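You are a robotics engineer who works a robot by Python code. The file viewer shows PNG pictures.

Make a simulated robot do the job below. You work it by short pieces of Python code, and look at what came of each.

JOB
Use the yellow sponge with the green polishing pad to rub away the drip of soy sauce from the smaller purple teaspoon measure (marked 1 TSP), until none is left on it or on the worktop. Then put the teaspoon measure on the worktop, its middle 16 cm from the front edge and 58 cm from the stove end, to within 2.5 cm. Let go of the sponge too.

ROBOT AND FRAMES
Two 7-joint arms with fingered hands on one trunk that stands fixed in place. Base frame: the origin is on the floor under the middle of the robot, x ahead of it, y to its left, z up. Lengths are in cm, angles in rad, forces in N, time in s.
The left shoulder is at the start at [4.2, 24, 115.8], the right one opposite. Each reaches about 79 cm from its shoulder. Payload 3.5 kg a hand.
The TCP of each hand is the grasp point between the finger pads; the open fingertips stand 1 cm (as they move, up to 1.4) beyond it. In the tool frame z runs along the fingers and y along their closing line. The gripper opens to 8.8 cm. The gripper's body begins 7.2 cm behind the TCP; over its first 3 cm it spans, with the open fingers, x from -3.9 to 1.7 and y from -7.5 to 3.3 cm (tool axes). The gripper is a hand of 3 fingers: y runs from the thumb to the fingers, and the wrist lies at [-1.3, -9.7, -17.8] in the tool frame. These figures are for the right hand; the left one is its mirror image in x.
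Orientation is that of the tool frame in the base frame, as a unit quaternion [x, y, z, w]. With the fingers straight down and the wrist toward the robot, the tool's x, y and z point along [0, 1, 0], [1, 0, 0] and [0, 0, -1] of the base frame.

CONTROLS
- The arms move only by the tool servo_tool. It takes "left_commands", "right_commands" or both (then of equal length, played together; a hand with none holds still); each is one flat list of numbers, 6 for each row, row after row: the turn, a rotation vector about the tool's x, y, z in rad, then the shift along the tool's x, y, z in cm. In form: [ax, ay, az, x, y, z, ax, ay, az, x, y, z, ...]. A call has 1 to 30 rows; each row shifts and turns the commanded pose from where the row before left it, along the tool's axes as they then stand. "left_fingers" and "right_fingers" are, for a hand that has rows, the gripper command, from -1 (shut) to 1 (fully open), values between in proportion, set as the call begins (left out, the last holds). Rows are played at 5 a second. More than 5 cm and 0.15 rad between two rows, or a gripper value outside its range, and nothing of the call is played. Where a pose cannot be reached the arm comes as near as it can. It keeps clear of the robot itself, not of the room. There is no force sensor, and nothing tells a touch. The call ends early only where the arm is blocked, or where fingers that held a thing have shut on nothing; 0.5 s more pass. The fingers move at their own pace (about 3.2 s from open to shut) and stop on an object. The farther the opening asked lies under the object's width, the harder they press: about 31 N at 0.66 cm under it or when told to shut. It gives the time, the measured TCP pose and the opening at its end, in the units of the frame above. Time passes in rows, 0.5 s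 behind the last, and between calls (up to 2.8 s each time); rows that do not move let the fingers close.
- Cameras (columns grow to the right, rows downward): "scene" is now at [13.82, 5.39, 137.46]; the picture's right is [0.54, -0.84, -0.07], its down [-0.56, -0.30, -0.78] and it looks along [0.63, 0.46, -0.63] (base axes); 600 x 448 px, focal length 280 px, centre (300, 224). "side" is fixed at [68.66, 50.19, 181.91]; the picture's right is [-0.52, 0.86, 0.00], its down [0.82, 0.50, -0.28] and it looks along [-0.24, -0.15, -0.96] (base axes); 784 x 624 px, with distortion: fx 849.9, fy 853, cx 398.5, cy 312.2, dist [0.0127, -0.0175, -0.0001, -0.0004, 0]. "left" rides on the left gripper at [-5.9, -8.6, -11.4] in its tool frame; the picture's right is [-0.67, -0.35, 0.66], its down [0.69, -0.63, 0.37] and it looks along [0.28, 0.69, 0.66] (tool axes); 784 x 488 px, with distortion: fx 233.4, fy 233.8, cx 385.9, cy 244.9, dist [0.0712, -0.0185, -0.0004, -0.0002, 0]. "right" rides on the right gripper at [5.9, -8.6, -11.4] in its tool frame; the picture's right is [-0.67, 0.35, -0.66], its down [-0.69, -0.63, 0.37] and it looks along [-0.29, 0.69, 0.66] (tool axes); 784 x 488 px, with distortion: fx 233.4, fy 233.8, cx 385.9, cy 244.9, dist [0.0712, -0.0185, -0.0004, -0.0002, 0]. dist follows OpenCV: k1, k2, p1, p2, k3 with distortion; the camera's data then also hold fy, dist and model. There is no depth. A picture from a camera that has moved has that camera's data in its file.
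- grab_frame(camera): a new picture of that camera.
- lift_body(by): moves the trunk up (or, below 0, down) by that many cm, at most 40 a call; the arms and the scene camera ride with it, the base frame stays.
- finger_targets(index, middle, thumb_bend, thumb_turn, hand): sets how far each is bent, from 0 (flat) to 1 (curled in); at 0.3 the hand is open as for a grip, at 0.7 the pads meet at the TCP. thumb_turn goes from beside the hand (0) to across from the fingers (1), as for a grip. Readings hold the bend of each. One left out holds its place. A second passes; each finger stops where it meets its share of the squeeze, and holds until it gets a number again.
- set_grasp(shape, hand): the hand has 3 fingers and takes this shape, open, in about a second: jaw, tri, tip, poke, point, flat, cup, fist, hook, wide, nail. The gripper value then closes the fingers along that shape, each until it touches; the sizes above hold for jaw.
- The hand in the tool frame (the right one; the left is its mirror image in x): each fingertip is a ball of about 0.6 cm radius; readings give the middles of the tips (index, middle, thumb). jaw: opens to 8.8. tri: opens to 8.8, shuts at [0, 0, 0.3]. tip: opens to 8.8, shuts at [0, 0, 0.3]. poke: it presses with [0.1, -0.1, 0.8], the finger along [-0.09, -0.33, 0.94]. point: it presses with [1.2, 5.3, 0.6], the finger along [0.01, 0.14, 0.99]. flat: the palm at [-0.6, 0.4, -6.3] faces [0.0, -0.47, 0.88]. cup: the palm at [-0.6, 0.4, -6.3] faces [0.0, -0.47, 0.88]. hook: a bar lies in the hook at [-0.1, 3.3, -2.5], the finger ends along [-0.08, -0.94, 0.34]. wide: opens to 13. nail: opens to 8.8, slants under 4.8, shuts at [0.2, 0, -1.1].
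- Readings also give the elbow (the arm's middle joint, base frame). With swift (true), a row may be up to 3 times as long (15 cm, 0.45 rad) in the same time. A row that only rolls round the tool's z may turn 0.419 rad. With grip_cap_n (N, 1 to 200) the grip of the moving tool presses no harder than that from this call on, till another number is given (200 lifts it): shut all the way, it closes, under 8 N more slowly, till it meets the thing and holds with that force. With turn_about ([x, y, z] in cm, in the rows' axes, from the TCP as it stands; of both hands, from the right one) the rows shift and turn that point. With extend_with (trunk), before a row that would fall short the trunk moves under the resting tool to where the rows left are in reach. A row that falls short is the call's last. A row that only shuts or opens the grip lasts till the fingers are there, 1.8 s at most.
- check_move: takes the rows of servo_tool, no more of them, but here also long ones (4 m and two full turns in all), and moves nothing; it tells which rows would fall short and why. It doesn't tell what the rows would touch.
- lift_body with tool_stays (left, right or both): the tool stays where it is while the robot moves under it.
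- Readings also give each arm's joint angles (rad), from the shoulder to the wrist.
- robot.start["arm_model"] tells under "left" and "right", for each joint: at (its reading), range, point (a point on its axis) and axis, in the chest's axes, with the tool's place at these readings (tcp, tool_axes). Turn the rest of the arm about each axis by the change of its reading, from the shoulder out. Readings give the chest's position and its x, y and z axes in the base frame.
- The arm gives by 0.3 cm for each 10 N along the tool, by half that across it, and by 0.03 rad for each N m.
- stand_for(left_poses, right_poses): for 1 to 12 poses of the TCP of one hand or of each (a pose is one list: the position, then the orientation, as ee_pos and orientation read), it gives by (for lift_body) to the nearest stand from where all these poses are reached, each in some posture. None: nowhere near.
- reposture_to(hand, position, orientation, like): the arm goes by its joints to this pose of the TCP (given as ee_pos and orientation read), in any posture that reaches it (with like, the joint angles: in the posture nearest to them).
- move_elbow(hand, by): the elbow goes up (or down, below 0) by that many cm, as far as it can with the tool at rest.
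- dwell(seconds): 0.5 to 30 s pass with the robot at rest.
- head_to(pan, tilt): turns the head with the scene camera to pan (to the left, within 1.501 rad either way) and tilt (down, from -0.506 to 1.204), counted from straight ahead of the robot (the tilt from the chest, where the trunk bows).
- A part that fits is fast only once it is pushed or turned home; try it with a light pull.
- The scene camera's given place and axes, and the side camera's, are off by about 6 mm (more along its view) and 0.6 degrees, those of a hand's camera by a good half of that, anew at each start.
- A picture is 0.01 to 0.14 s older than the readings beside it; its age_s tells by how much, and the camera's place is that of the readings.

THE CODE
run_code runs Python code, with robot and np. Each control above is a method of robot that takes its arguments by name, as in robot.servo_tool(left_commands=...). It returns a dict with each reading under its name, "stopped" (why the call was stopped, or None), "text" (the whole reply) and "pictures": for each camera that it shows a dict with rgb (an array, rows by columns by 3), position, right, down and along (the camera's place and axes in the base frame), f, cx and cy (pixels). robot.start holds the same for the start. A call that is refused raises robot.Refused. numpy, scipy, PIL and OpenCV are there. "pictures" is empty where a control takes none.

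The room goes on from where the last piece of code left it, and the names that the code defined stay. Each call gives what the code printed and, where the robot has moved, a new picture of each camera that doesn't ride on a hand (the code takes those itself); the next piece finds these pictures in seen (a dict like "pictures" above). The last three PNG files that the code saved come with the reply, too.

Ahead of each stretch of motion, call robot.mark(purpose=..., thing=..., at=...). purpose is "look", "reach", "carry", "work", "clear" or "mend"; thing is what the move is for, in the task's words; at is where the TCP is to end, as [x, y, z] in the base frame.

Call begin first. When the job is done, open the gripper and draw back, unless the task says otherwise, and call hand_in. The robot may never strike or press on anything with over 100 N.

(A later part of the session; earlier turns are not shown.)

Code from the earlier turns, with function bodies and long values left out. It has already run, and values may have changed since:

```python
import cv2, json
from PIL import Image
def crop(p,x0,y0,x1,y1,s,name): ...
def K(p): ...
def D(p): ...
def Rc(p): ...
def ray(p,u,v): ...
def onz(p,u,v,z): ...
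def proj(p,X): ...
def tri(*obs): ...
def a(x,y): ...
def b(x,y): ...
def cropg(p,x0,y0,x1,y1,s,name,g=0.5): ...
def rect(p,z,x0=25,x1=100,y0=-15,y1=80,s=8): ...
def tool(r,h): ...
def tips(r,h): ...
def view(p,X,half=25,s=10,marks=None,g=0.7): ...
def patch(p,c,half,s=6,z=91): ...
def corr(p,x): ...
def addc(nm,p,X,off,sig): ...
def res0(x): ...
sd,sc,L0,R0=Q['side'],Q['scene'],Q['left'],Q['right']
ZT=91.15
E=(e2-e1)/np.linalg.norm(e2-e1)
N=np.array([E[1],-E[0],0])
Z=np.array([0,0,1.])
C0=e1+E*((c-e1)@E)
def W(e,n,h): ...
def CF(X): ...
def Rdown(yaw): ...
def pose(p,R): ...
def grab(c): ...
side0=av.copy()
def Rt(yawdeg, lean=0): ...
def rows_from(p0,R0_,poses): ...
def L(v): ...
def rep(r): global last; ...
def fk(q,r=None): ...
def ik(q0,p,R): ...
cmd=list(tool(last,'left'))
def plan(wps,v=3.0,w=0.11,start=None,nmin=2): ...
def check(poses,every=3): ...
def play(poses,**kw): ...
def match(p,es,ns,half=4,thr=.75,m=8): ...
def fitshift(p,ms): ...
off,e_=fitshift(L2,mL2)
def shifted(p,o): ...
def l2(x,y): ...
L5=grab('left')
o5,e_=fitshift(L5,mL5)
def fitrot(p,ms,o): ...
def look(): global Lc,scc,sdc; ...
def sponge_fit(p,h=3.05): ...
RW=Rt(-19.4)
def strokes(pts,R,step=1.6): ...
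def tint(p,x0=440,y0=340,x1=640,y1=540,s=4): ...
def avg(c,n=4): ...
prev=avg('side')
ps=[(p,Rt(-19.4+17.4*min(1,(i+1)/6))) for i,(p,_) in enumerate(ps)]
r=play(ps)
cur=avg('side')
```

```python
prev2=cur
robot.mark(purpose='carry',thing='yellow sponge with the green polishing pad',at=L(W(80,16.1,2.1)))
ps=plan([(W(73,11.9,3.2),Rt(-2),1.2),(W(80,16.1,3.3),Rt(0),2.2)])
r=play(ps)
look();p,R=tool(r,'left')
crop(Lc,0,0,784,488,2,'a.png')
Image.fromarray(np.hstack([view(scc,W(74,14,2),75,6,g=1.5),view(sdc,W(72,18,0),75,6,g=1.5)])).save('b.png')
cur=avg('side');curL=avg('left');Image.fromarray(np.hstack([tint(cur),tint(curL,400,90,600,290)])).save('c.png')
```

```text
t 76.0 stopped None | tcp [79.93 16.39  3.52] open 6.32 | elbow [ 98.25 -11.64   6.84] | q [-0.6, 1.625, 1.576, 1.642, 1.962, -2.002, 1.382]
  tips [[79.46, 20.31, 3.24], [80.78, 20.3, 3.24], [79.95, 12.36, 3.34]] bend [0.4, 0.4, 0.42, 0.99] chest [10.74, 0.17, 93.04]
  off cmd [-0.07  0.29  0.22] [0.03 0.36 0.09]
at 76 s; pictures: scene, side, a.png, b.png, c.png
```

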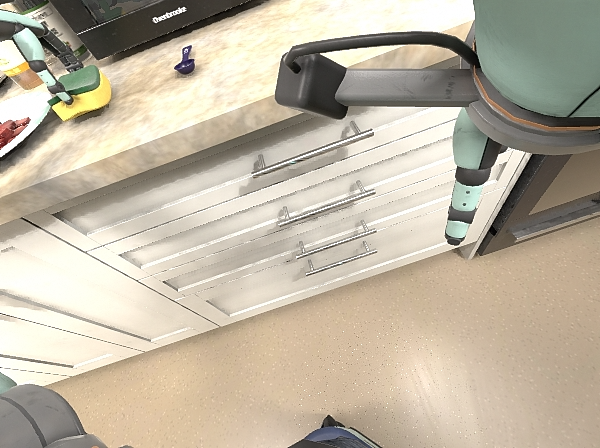

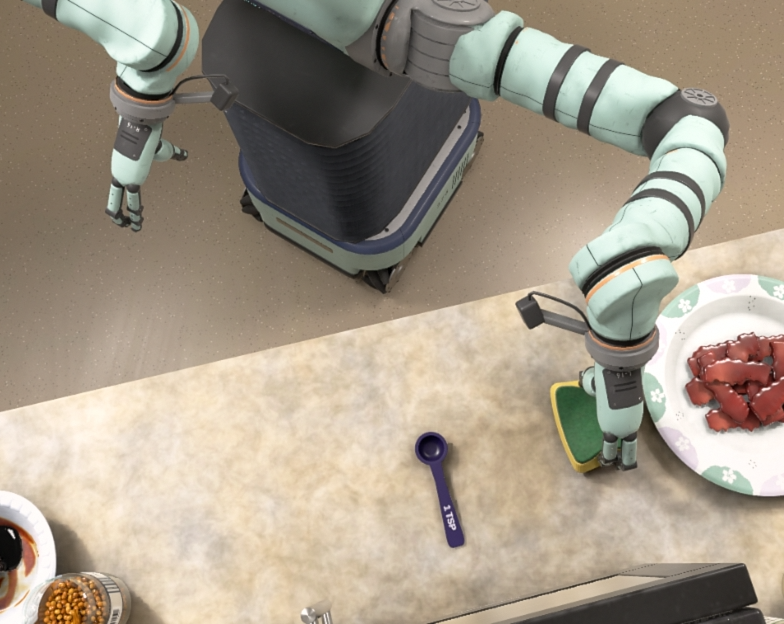

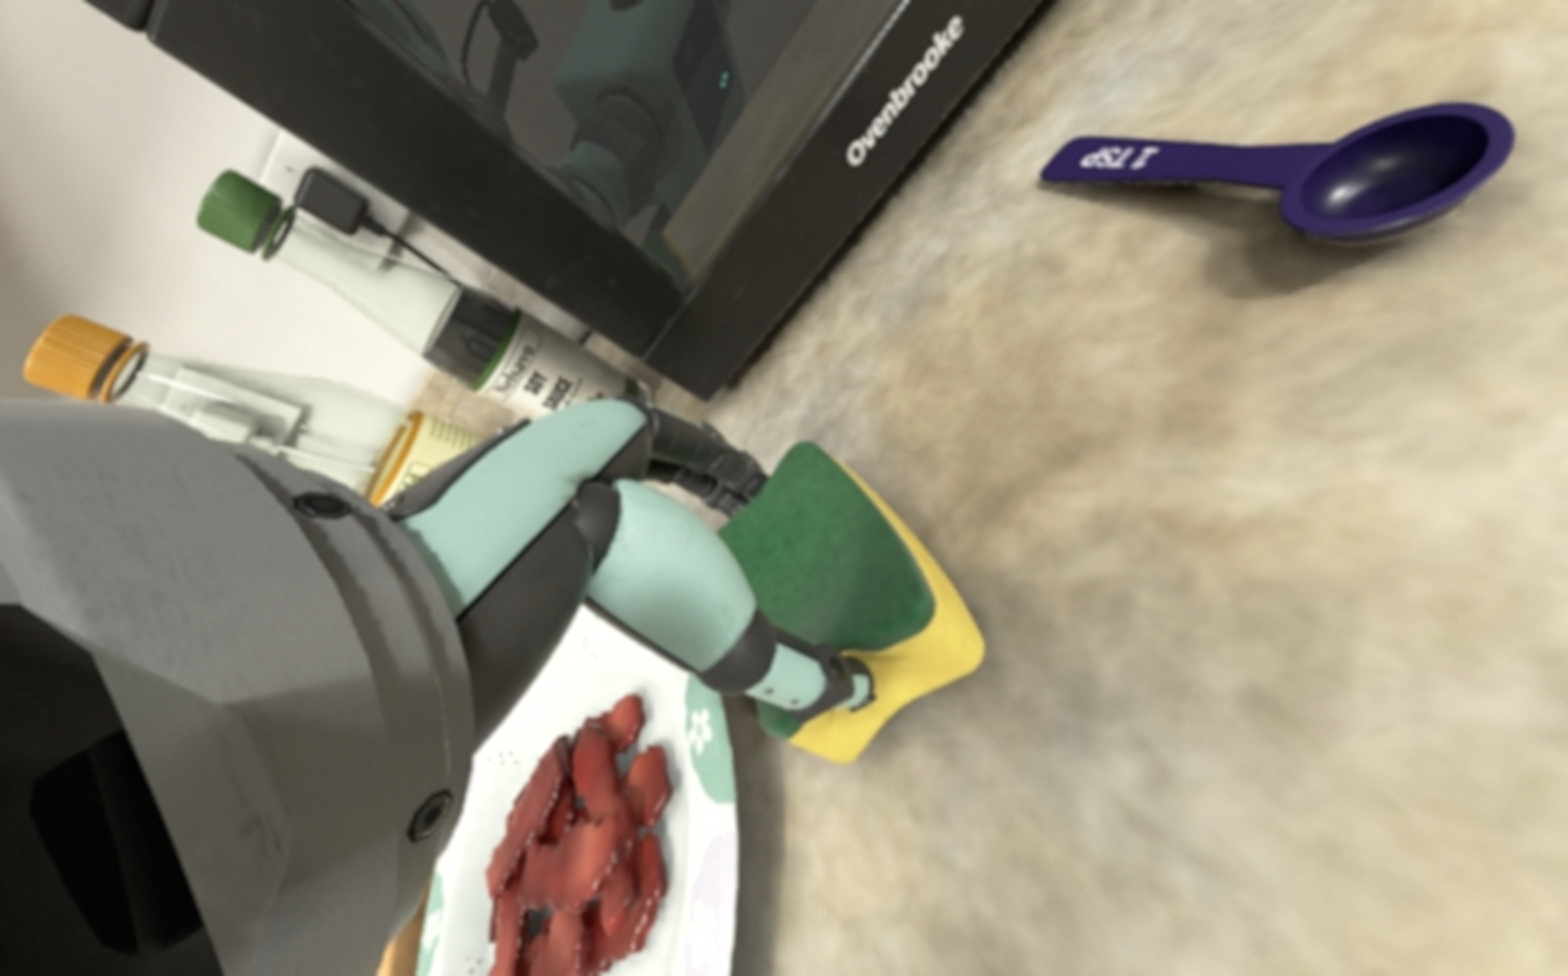

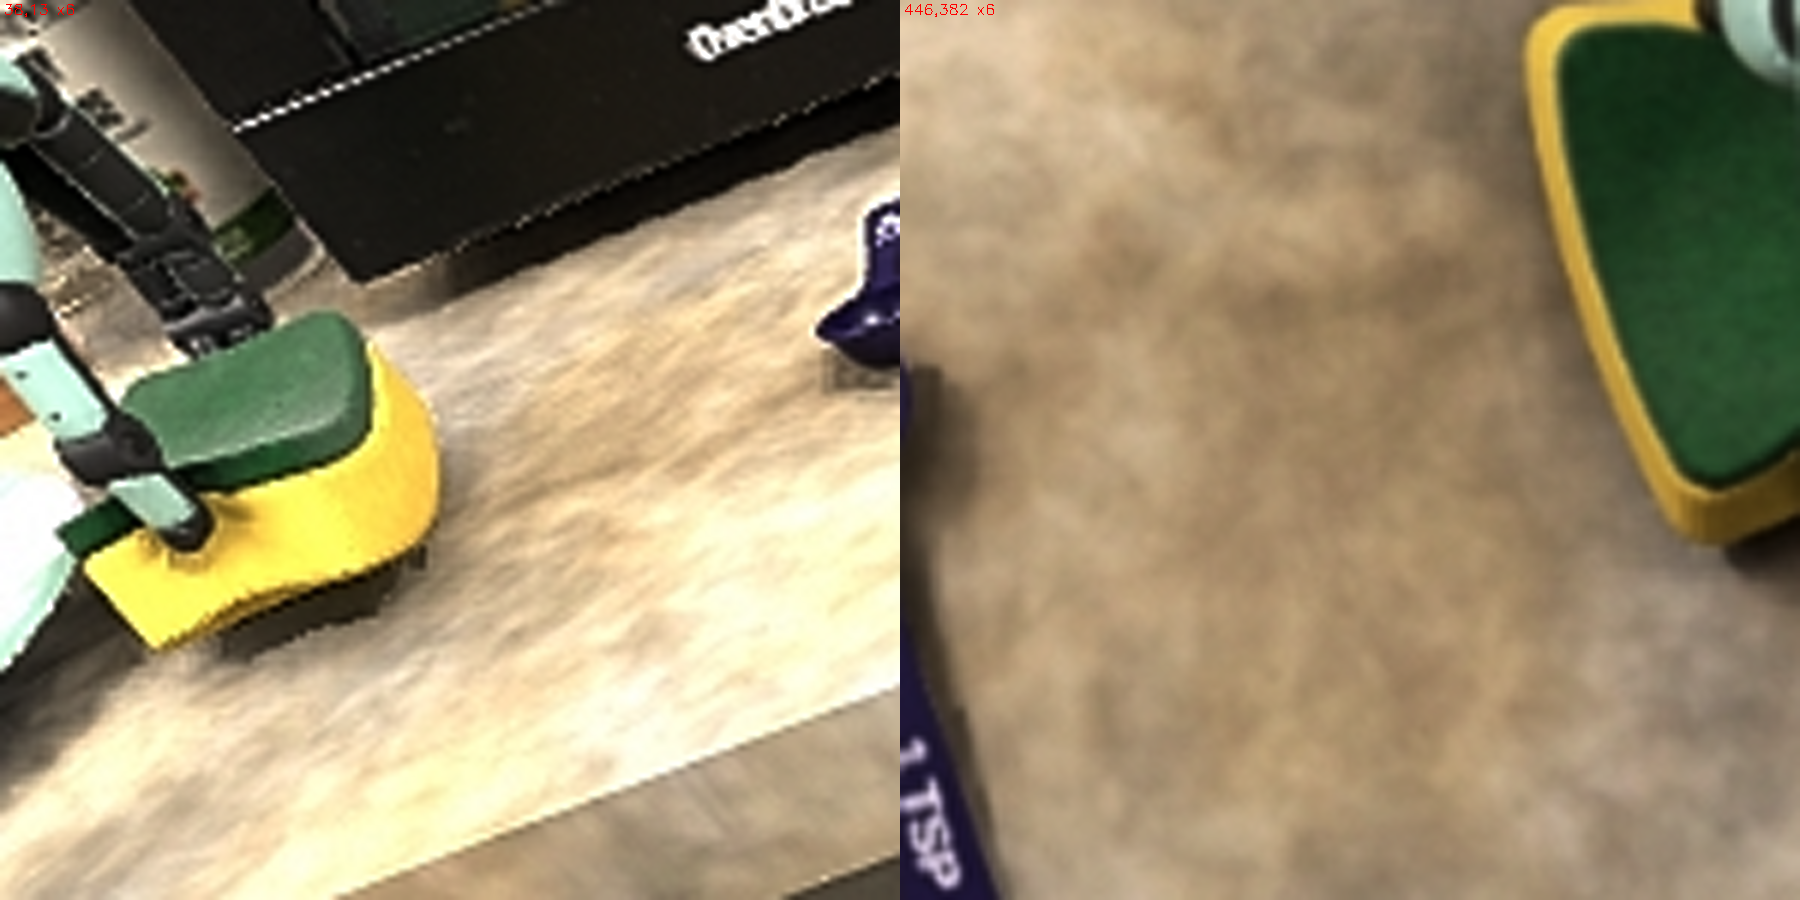

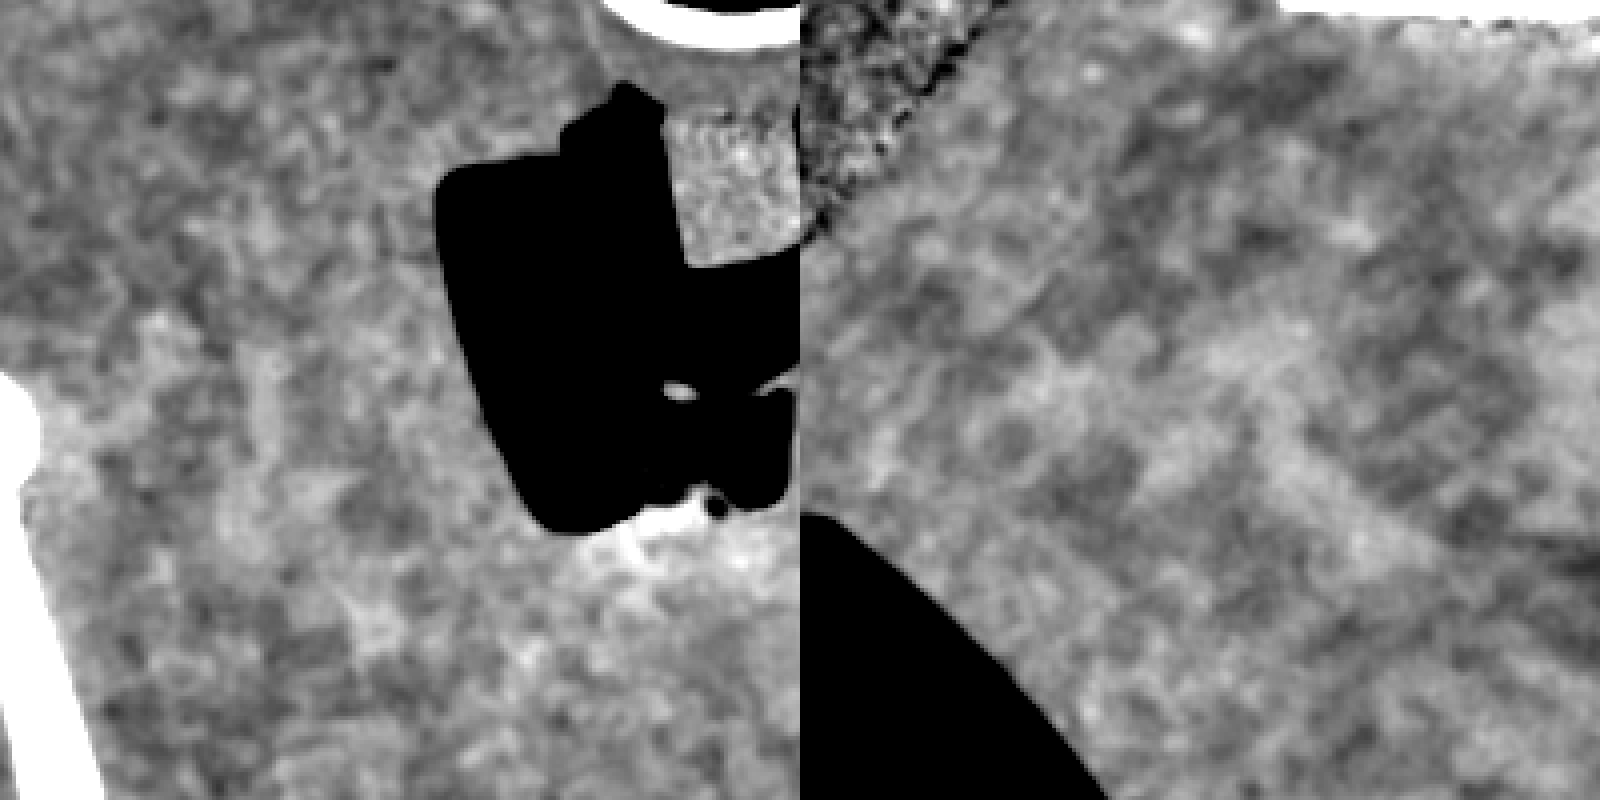

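```python
def rtint(p,rgb=None,o=(0,0,0),s=28,sig=1.0):
    es=np.arange(79,63,-1/s);ns=np.arange(27,8,-1/s);A,B=np.meshgrid(es,ns)
    pts=C0+(A.reshape(-1,1)+o[0])*E+(B.reshape(-1,1)+o[1])*N+o[2]*Z
    uv=proj(p,pts).reshape(*A.shape,2).astype(np.float32)
    im=cv2.remap(np.asarray(p['rgb'] if rgb is None else rgb,np.float32),uv[...,0],uv[...,1],cv2.INTER_LINEAR)
    lg=np.log(cv2.GaussianBlur(im,(0,0),4)+1);t=(lg[...,0]-lg[...,1])-0.45*(lg[...,1]-lg[...,2])
    t=t-np.median(t)
    return t,im
def g8(t): return np.repeat(((t/0.04+0.5).clip(0,1)*255).astype(np.uint8)[...,None],3,2)
a1=rtint(L5,o=o5-off);a2=rtint(Lc,curL['rgb']);a3=rtint(sdc,cur['rgb']);a4=rtint(sdc,side0)
top=np.hstack([g8(k[0]) for k in(a1,a2,a3,a4)]);bot=np.hstack([a1[1].astype(np.uint8),a2[1].astype(np.uint8),a3[1].astype(np.uint8),g8(a3[0]-a4[0])])
Image.fromarray(np.vstack([top,bot])).save('a.png')
```

```text
at 76 s; pictures: a.png
```

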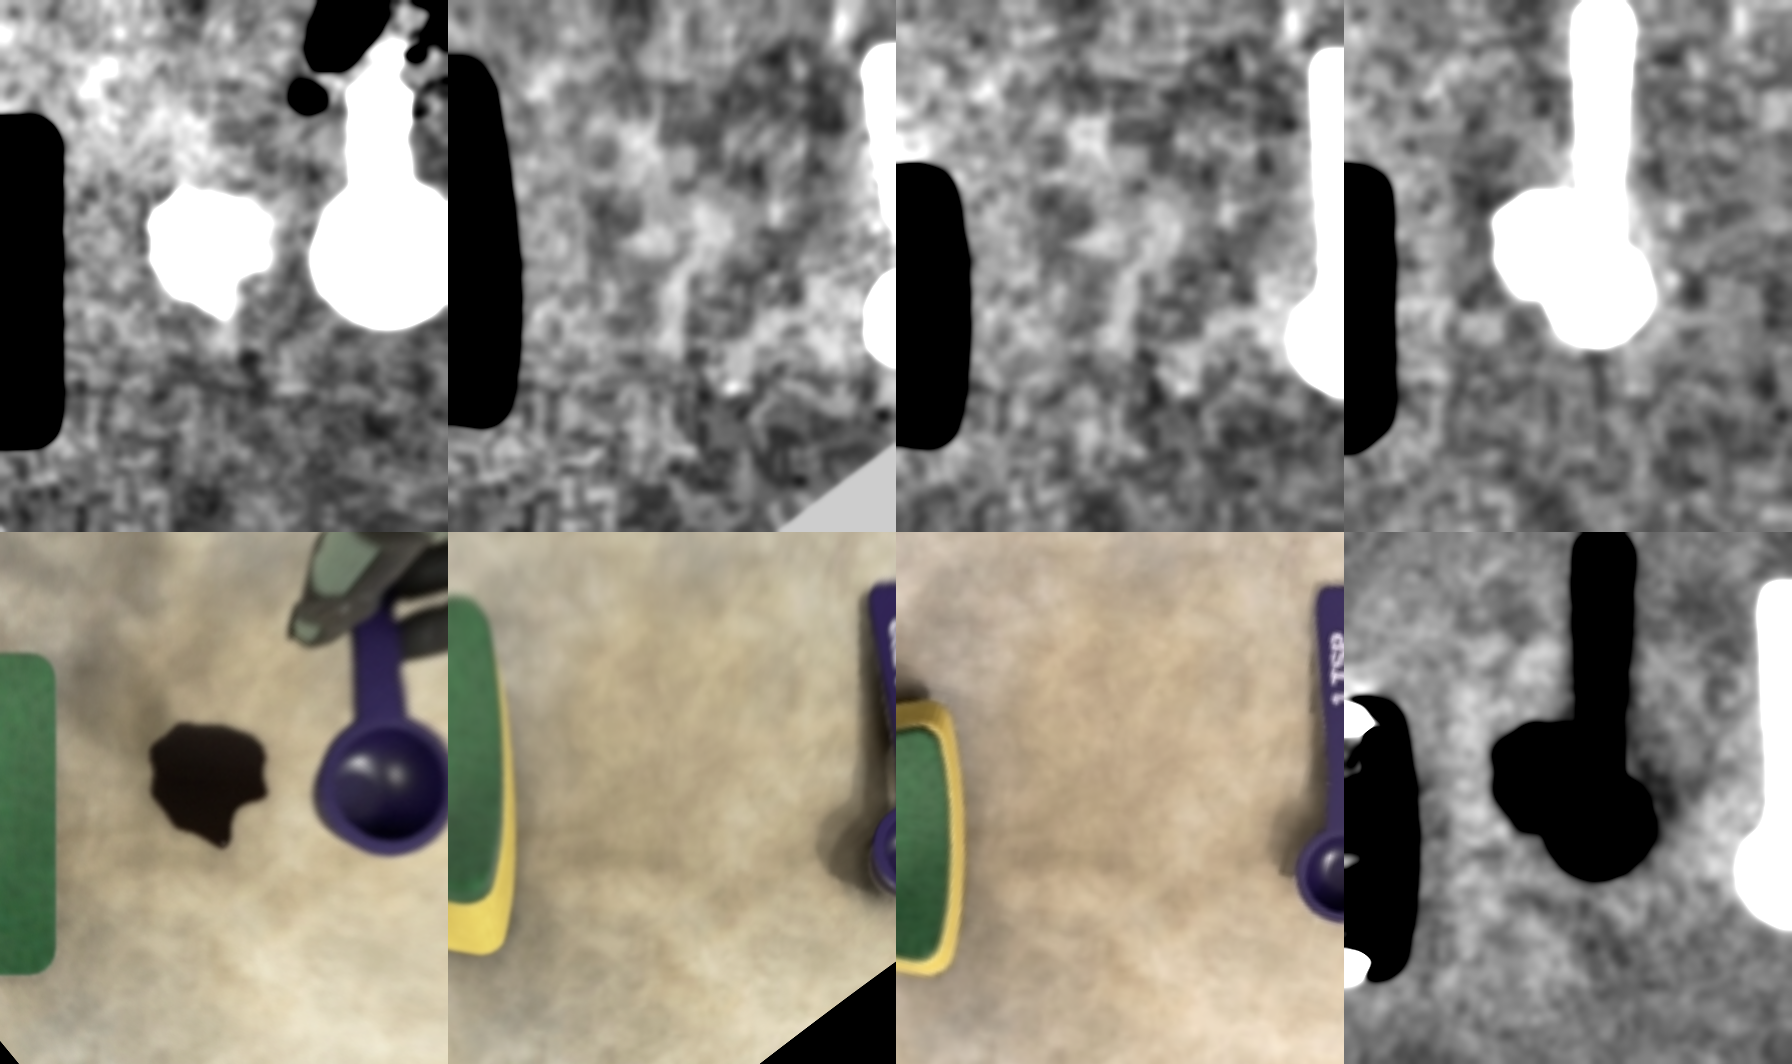

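```python
im=curL['rgb'][40:130,510:770]
A1=(cv2.resize(im,None,fx=6,fy=6,interpolation=cv2.INTER_CUBIC)*2.4).clip(0,255).astype(np.uint8)
ch=(im+2)/(im.sum(2,keepdims=True)+6)
A2=(cv2.resize((ch-1/3)*2+0.5,None,fx=6,fy=6,interpolation=cv2.INTER_CUBIC)*255).clip(0,255).astype(np.uint8)
Image.fromarray(np.vstack([A1,A2])).save('a.png')
def rmap(p,rgb,e0,e1,n0,n1,s=6):
    A,B=np.meshgrid(np.arange(e0,e1,1/s),np.arange(n0,n1,1/s))
    uv=proj(p,C0+A.reshape(-1,1)*E+B.reshape(-1,1)*N).reshape(*A.shape,2).astype(np.float32)
    im=np.log(cv2.remap(np.asarray(rgb,np.float32),uv[...,0],uv[...,1],cv2.INTER_LINEAR)+5)
    return cv2.GaussianBlur(im,(0,0),1.2)-cv2.GaussianBlur(im,(0,0),7)
T=rmap(sdc,cur['rgb'],67,75,12,25)
for nm,p,rgb in(('side',sdc,side0),('R0',R0,R0['rgb']),('L0',L0,L0['rgb'])):
    M=rmap(p,rgb,0,120,0,40)
    for fl,TT in(('same',T),('mirror',T[:,::-1].copy())):
        _,mx,_,(i,j)=cv2.minMaxLoc(cv2.matchTemplate(M+np.random.randn(*M.shape).astype(np.float32)*1e-3,TT,cv2.TM_CCOEFF_NORMED));print(nm,fl,round(mx,2),i/6,j/6)
```

```text
side same 0.44 29.833333333333332 23.333333333333332
side mirror 0.31 78.5 17.833333333333332
R0 same 0.34 59.0 14.333333333333334
R0 mirror 0.36 1.6666666666666667 17.5
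L0 same 0.38 89.5 9.166666666666666
L0 mirror 0.42 2.8333333333333335 15.166666666666666
at 76 s; pictures: a.png
```

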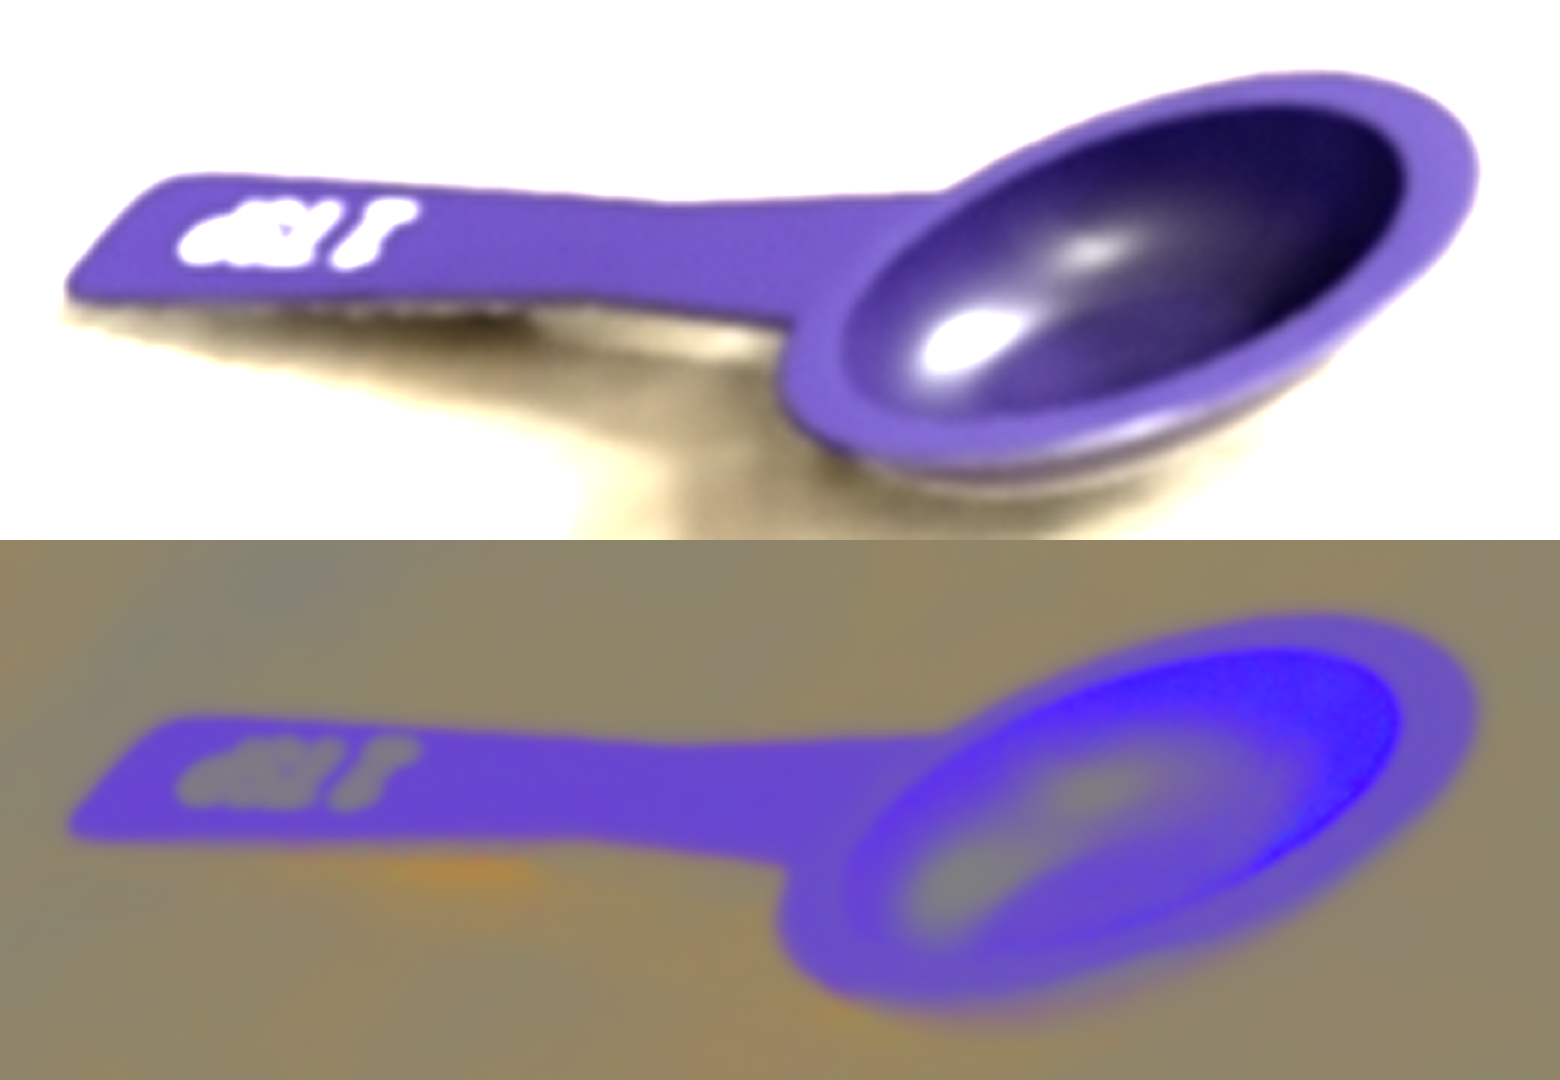

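```python
def spoon_fit(p):
    im=np.asarray(p['rgb'],float);m=((im[...,2]>im[...,0]+8)&(im[...,2]>im[...,1]+15)).astype(np.uint8);m[:330]=0;m[:,:250]=0;m[:,620:]=0
    m=cv2.morphologyEx(m,cv2.MORPH_CLOSE,np.ones((5,5),np.uint8))
    cn=max(cv2.findContours(m,cv2.RETR_EXTERNAL,cv2.CHAIN_APPROX_NONE)[0],key=cv2.contourArea)
    f=np.zeros_like(m);cv2.drawContours(f,[cn],0,1,-1);dt=cv2.distanceTransform(f,cv2.DIST_L2,0)
    vv,uu=np.nonzero(dt>dt.max()-2);bc=np.array([uu.mean(),vv.mean()])
    vv,uu=np.nonzero(f);d=np.c_[uu,vv]-bc;rr=np.linalg.norm(d,axis=1);ax=d[rr>50].mean(0);ax/=np.linalg.norm(ax);en=bc+ax*((d@ax).max()+.5)
    B=CF(onz(p,*bc,ZT+1.15));H=CF(onz(p,*en,ZT+.2));u=(H-B)[:2]/np.linalg.norm((H-B)[:2])
    mid=(B[:2]-1.7*u+H[:2])/2;print('bowl',B,'end',H,'yaw',np.degrees(np.arctan2(u[0],u[1])),'middle',mid);return B,H,u,mid
B,H,u,mid=spoon_fit(sdc)
gp=B[:2]+4.1*u;ysp=np.degrees(np.arctan2(u[0],u[1]));RS2=Rt(-90+ysp-1,2);print(gp)
r=play(plan([(W(80.2,16.0,2.05),Rt(0))],v=0.7))
robot.mark(purpose='clear',thing='yellow sponge with the green polishing pad',at=L(W(80.2,16.0,5.2)))
r=play([tuple(cmd)]*3,left_fingers=0.7)
look();Image.fromarray(np.hstack([view(scc,W(78,16,2),75,6),view(sdc,W(79,16,2),75,6)])).save('b.png')
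```

```text
bowl [62.92 14.97  1.15] end [63.15 25.08  0.2 ] yaw 1.3154044631630628 middle [63.02 19.18]
[63.01 19.07]
t 77.1 stopped None | tcp [80.05 16.28  2.27] open 6.33 | elbow [ 98.8  -12.57   6.55] | q [-0.625, 1.595, 1.555, 1.682, 1.939, -1.95, 1.377]
  tips [[79.57, 20.2, 1.99], [80.89, 20.19, 1.99], [80.07, 12.25, 2.09]] bend [0.4, 0.4, 0.42, 0.99] chest [10.58, 0.12, 93.06]
  off cmd [-0.15  0.28  0.22] [0.03 0.36 0.19]
t 78.4 stopped None | tcp [80.08 16.28  2.22] open 11.25 | elbow [ 98.8  -12.57   6.55] | q [-0.625, 1.595, 1.555, 1.684, 1.939, -1.948, 1.377]
  tips [[79.64, 22.38, 2.76], [81.1, 22.42, 2.63], [80.04, 10.1, 2.85]] bend [0.23, 0.22, 0.0, 1.0] chest [10.59, 0.15, 93.06]
  off cmd [-0.12  0.28  0.17] [0.03 0.36 0.09]
at 78 s; pictures: scene, side, b.png
```

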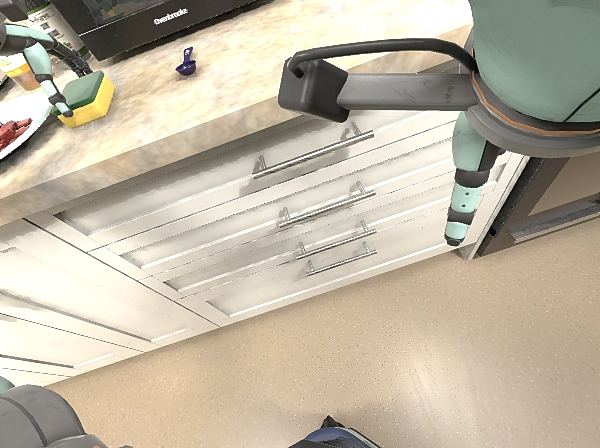

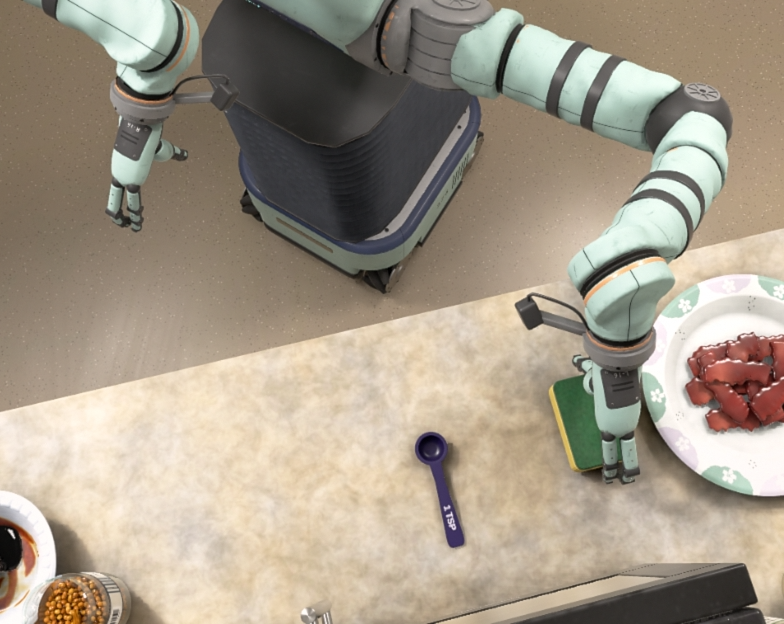

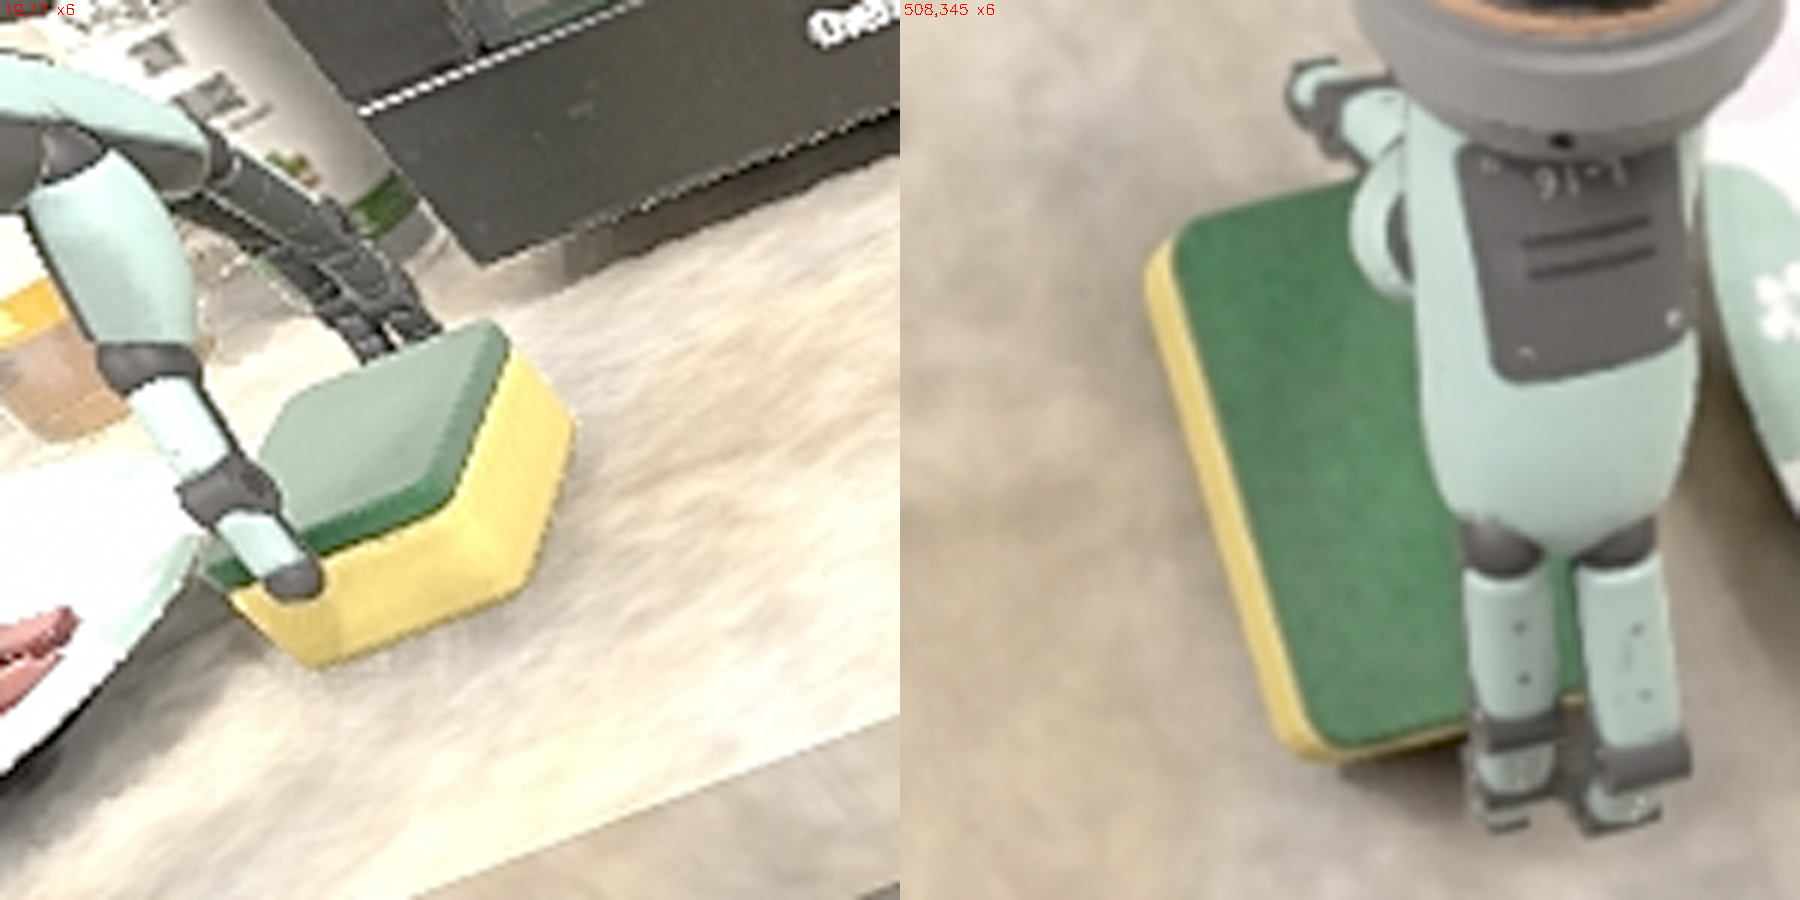

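```python
r=play(plan([(W(80.1,16.0,4.0),Rt(0),1.8),(W(79.2,16.1,5.4),Rt(-3),1.8)]))
robot.mark(purpose='reach',thing='smaller purple teaspoon measure',at=L(W(gp[0]+.1,gp[1],0.98)))
ps=plan([(W(64.4,18.8,5.0),Rt(-84,2),2.5),(W(gp[0]+.1,gp[1],3.0),RS2,1.2)],w=0.125);check(ps,5)
r=play(ps,left_fingers=-0.46);print(r['left_fingertips'])
look();p,R=tool(r,'left')
mks=np.array([W(*B),W(*H),W(gp[0],gp[1],0.6)])
Image.fromarray(view(Lc,p-N*2-Z*2,150,4,mks)).save('a.png')
Image.fromarray(np.hstack([view(scc,p-Z*2,45,10,mks),view(sdc,p,75,6,mks)])).save('b.png')
```

```text
t 79.6 stopped None | tcp [79.14 16.09  5.48] open 11.25 | elbow [ 97.54 -11.28   7.67] | q [-0.607, 1.662, 1.627, 1.604, 2.014, -2.044, 1.356]
  tips [[78.39, 22.16, 5.99], [79.84, 22.28, 5.86], [79.42, 9.92, 6.15]] bend [0.23, 0.22, 0.0, 1.0] chest [10.6, 0.15, 93.06]
  off cmd [-0.06 -0.01  0.08] [0.35 0.22 0.07]
18 every row is in reach
left fingertips at the last pose, as now bent (base frame): [[63.7, 45.7, 94.7], [64.8, 46.7, 94.6], [55.3, 54.7, 94.8]]
0 [78.48 16.23  5.4 ] err 0.0 elbow [ 97.27 -10.99   7.54] wrist [80.92  6.74 23.18] [-0.59  1.66  1.59  1.59  2.   -1.97  1.25]
5 [72.12 17.35  5.36] err 0.0 elbow [94.54 -9.09  8.75] wrist [79.58 10.83 23.08] [-0.51  1.78  1.45  1.4   2.23 -1.71  0.51]
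10 [67.27 18.24  5.22] err 0.0 elbow [89.95 -7.14 11.22] wrist [76.73 15.52 22.97] [-0.56  1.96  1.37  1.12  2.57 -1.68 -0.04]
15 [63.81 18.92  4.47] err 0.0 elbow [84.68 -5.53 12.28] wrist [73.55 19.02 22.27] [-0.73  2.15  1.43  0.85  2.83 -1.81 -0.36]
17 [63.11 19.07  3.  ] err 0.0 elbow [84.06 -5.12 11.62] wrist [72.8  19.68 20.82] [-0.85  2.17  1.54  0.83  2.83 -1.81 -0.41]
t 83.6 stopped None | tcp [63.03 19.07  2.97] open 3.45 | elbow [84.1  -5.31 12.  ] | q [-0.761, 2.169, 1.429, 0.838, 2.871, -1.813, -0.414]
  tips [[60.8, 18.64, 2.56], [60.69, 20.04, 2.73], [65.44, 19.0, 2.66]] bend [0.54, 0.54, 0.55, 1.0] chest [10.69, 0.26, 93.21]
  off cmd [-0.08  0.   -0.03] [ 0.28 -0.27  0.31]
[[-0.44, 2.23, 0.39], [0.96, 2.34, 0.26], [-0.08, -2.41, 0.32]]
at 84 s; pictures: scene, side, a.png, b.png
```

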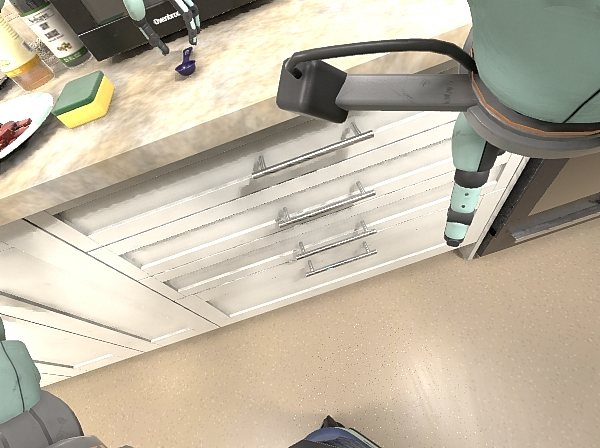

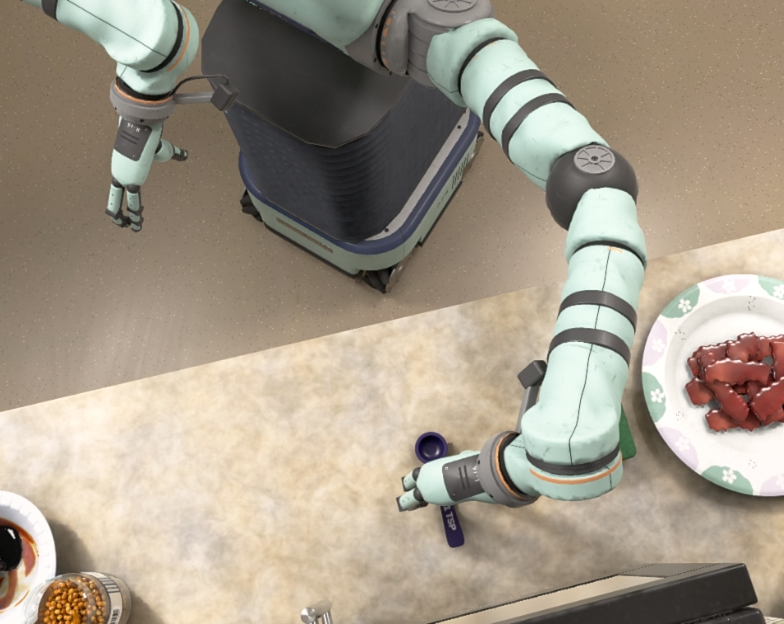

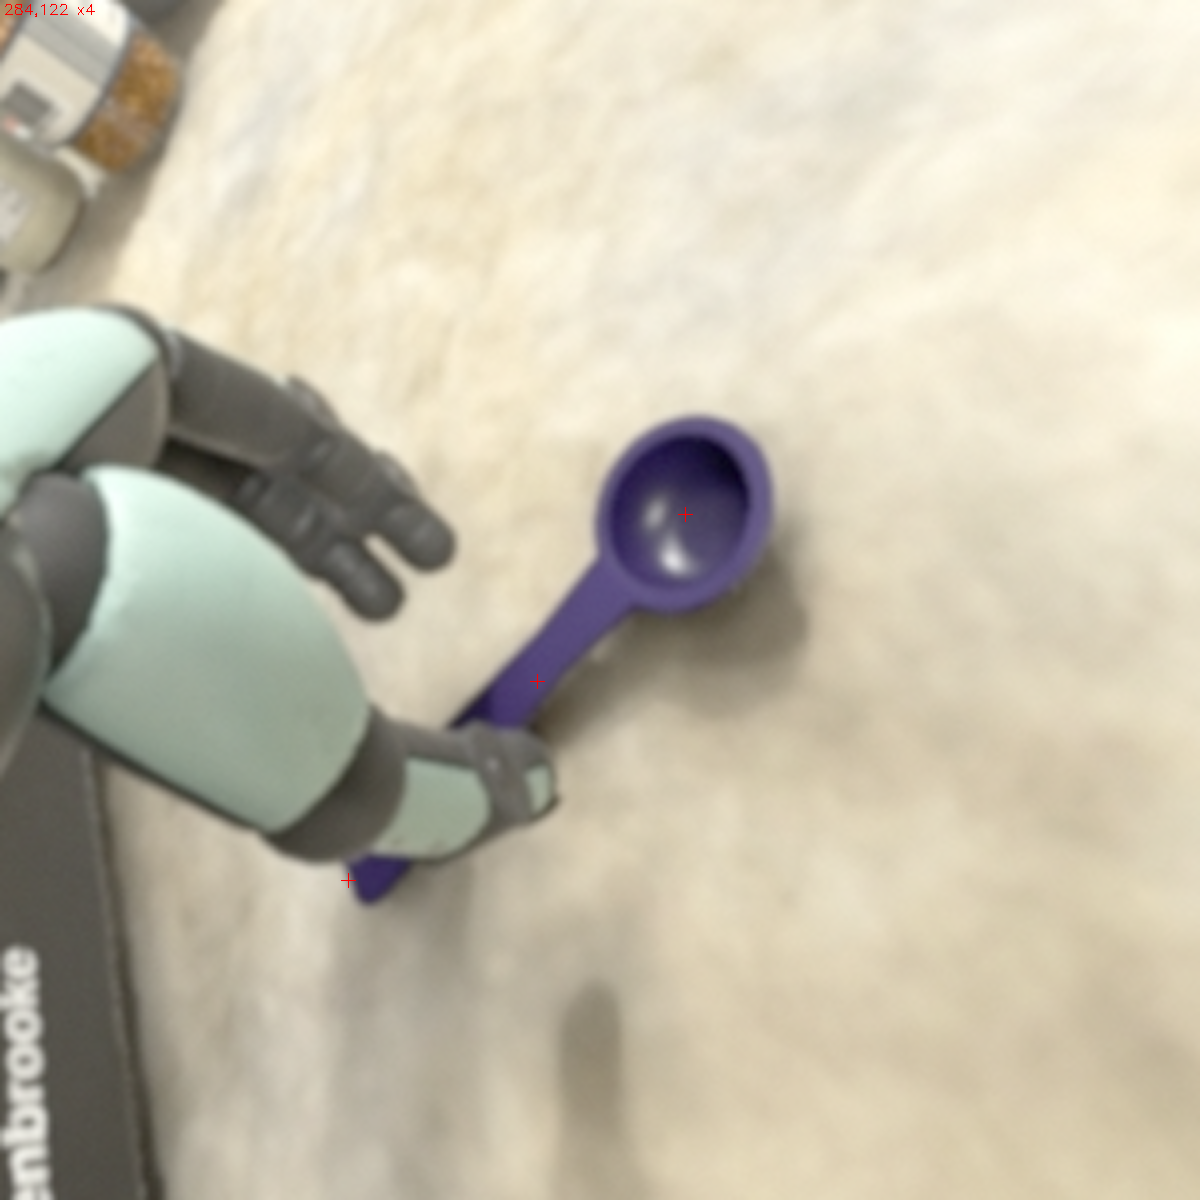

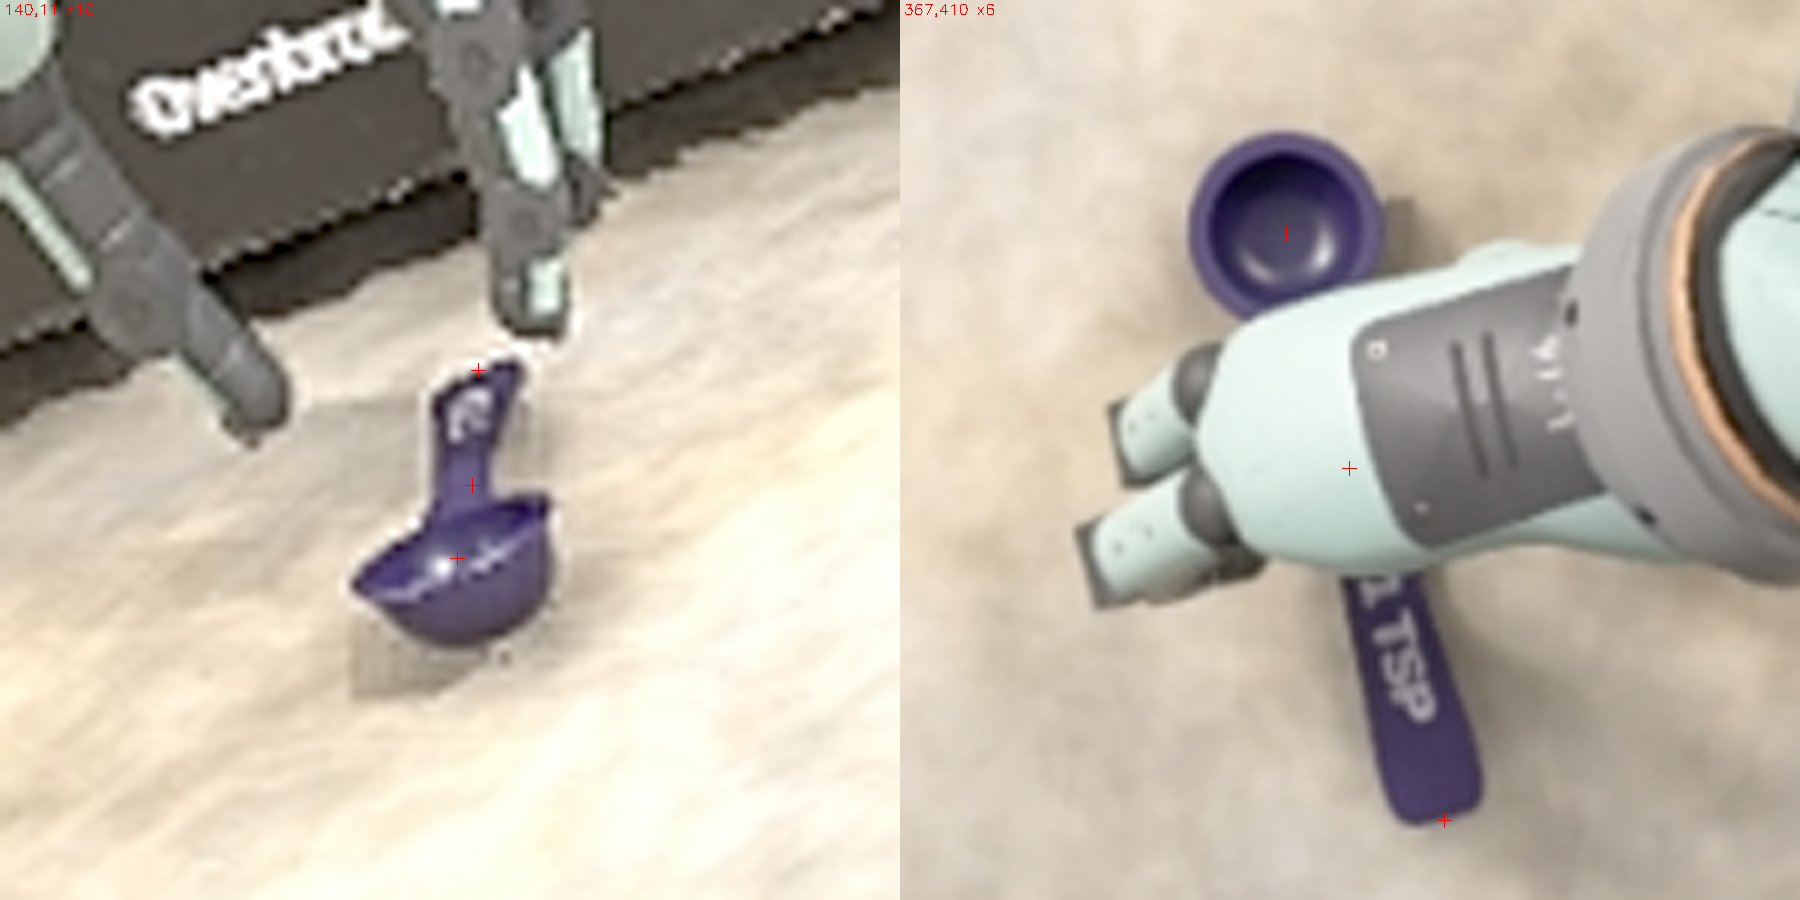

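```python
Lclean=Lc
r=play(plan([(W(gp[0]+.1,gp[1]-.05,1.0),RS2)],v=0.7))
r=play([tuple(cmd)]*4,left_fingers=-1,grip_cap_n=8);print(r['left_fingertips'])
look();p,R=tool(r,'left')
Image.fromarray(view(Lc,p-N*2-Z,130,4,mks)).save('a.png')
Image.fromarray(np.hstack([view(scc,p-Z*2,45,10,mks),view(sdc,p,75,6,mks)])).save('b.png')
ln=np.array([W(0,n,0) for n in range(0,30,3)]+[W(e,0,0) for e in range(3,30,3)])
Image.fromarray(np.hstack([view(R0,W(3,6,0),50,6,ln),view(L0,W(14,8,0),50,6,ln),view(sc,W(3,3,0),30,10,ln)])).save('c.png')
```

```text
t 84.8 stopped None | tcp [62.9  19.11  1.23] open 3.45 | elbow [85.03 -5.51 11.69] | q [-0.798, 2.143, 1.412, 0.897, 2.857, -1.728, -0.459]
  tips [[60.68, 18.69, 0.82], [60.57, 20.08, 0.99], [65.32, 19.04, 0.92]] bend [0.54, 0.54, 0.55, 1.0] chest [10.69, 0.26, 93.21]
  off cmd [-0.21  0.09  0.23] [ 0.28 -0.27  0.31]
t 87.1 stopped None | tcp [62.83 19.1   1.12] open 0.9 | elbow [85.03 -5.39 11.57] | q [-0.798, 2.145, 1.412, 0.894, 2.859, -1.73, -0.459]
  tips [[61.67, 18.56, 0.81], [61.7, 20.09, 0.76], [63.87, 19.13, 0.82]] bend [0.65, 0.65, 0.66, 1.0] chest [10.65, 0.24, 93.22]
  off cmd [-0.28  0.08  0.12] [ 0.24 -0.17  0.31]
[[-0.55, 1.17, 0.29], [0.98, 1.14, 0.39], [0.02, -1.03, 0.31]]
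at 87 s; pictures: scene, side, a.png, b.png, c.png
```

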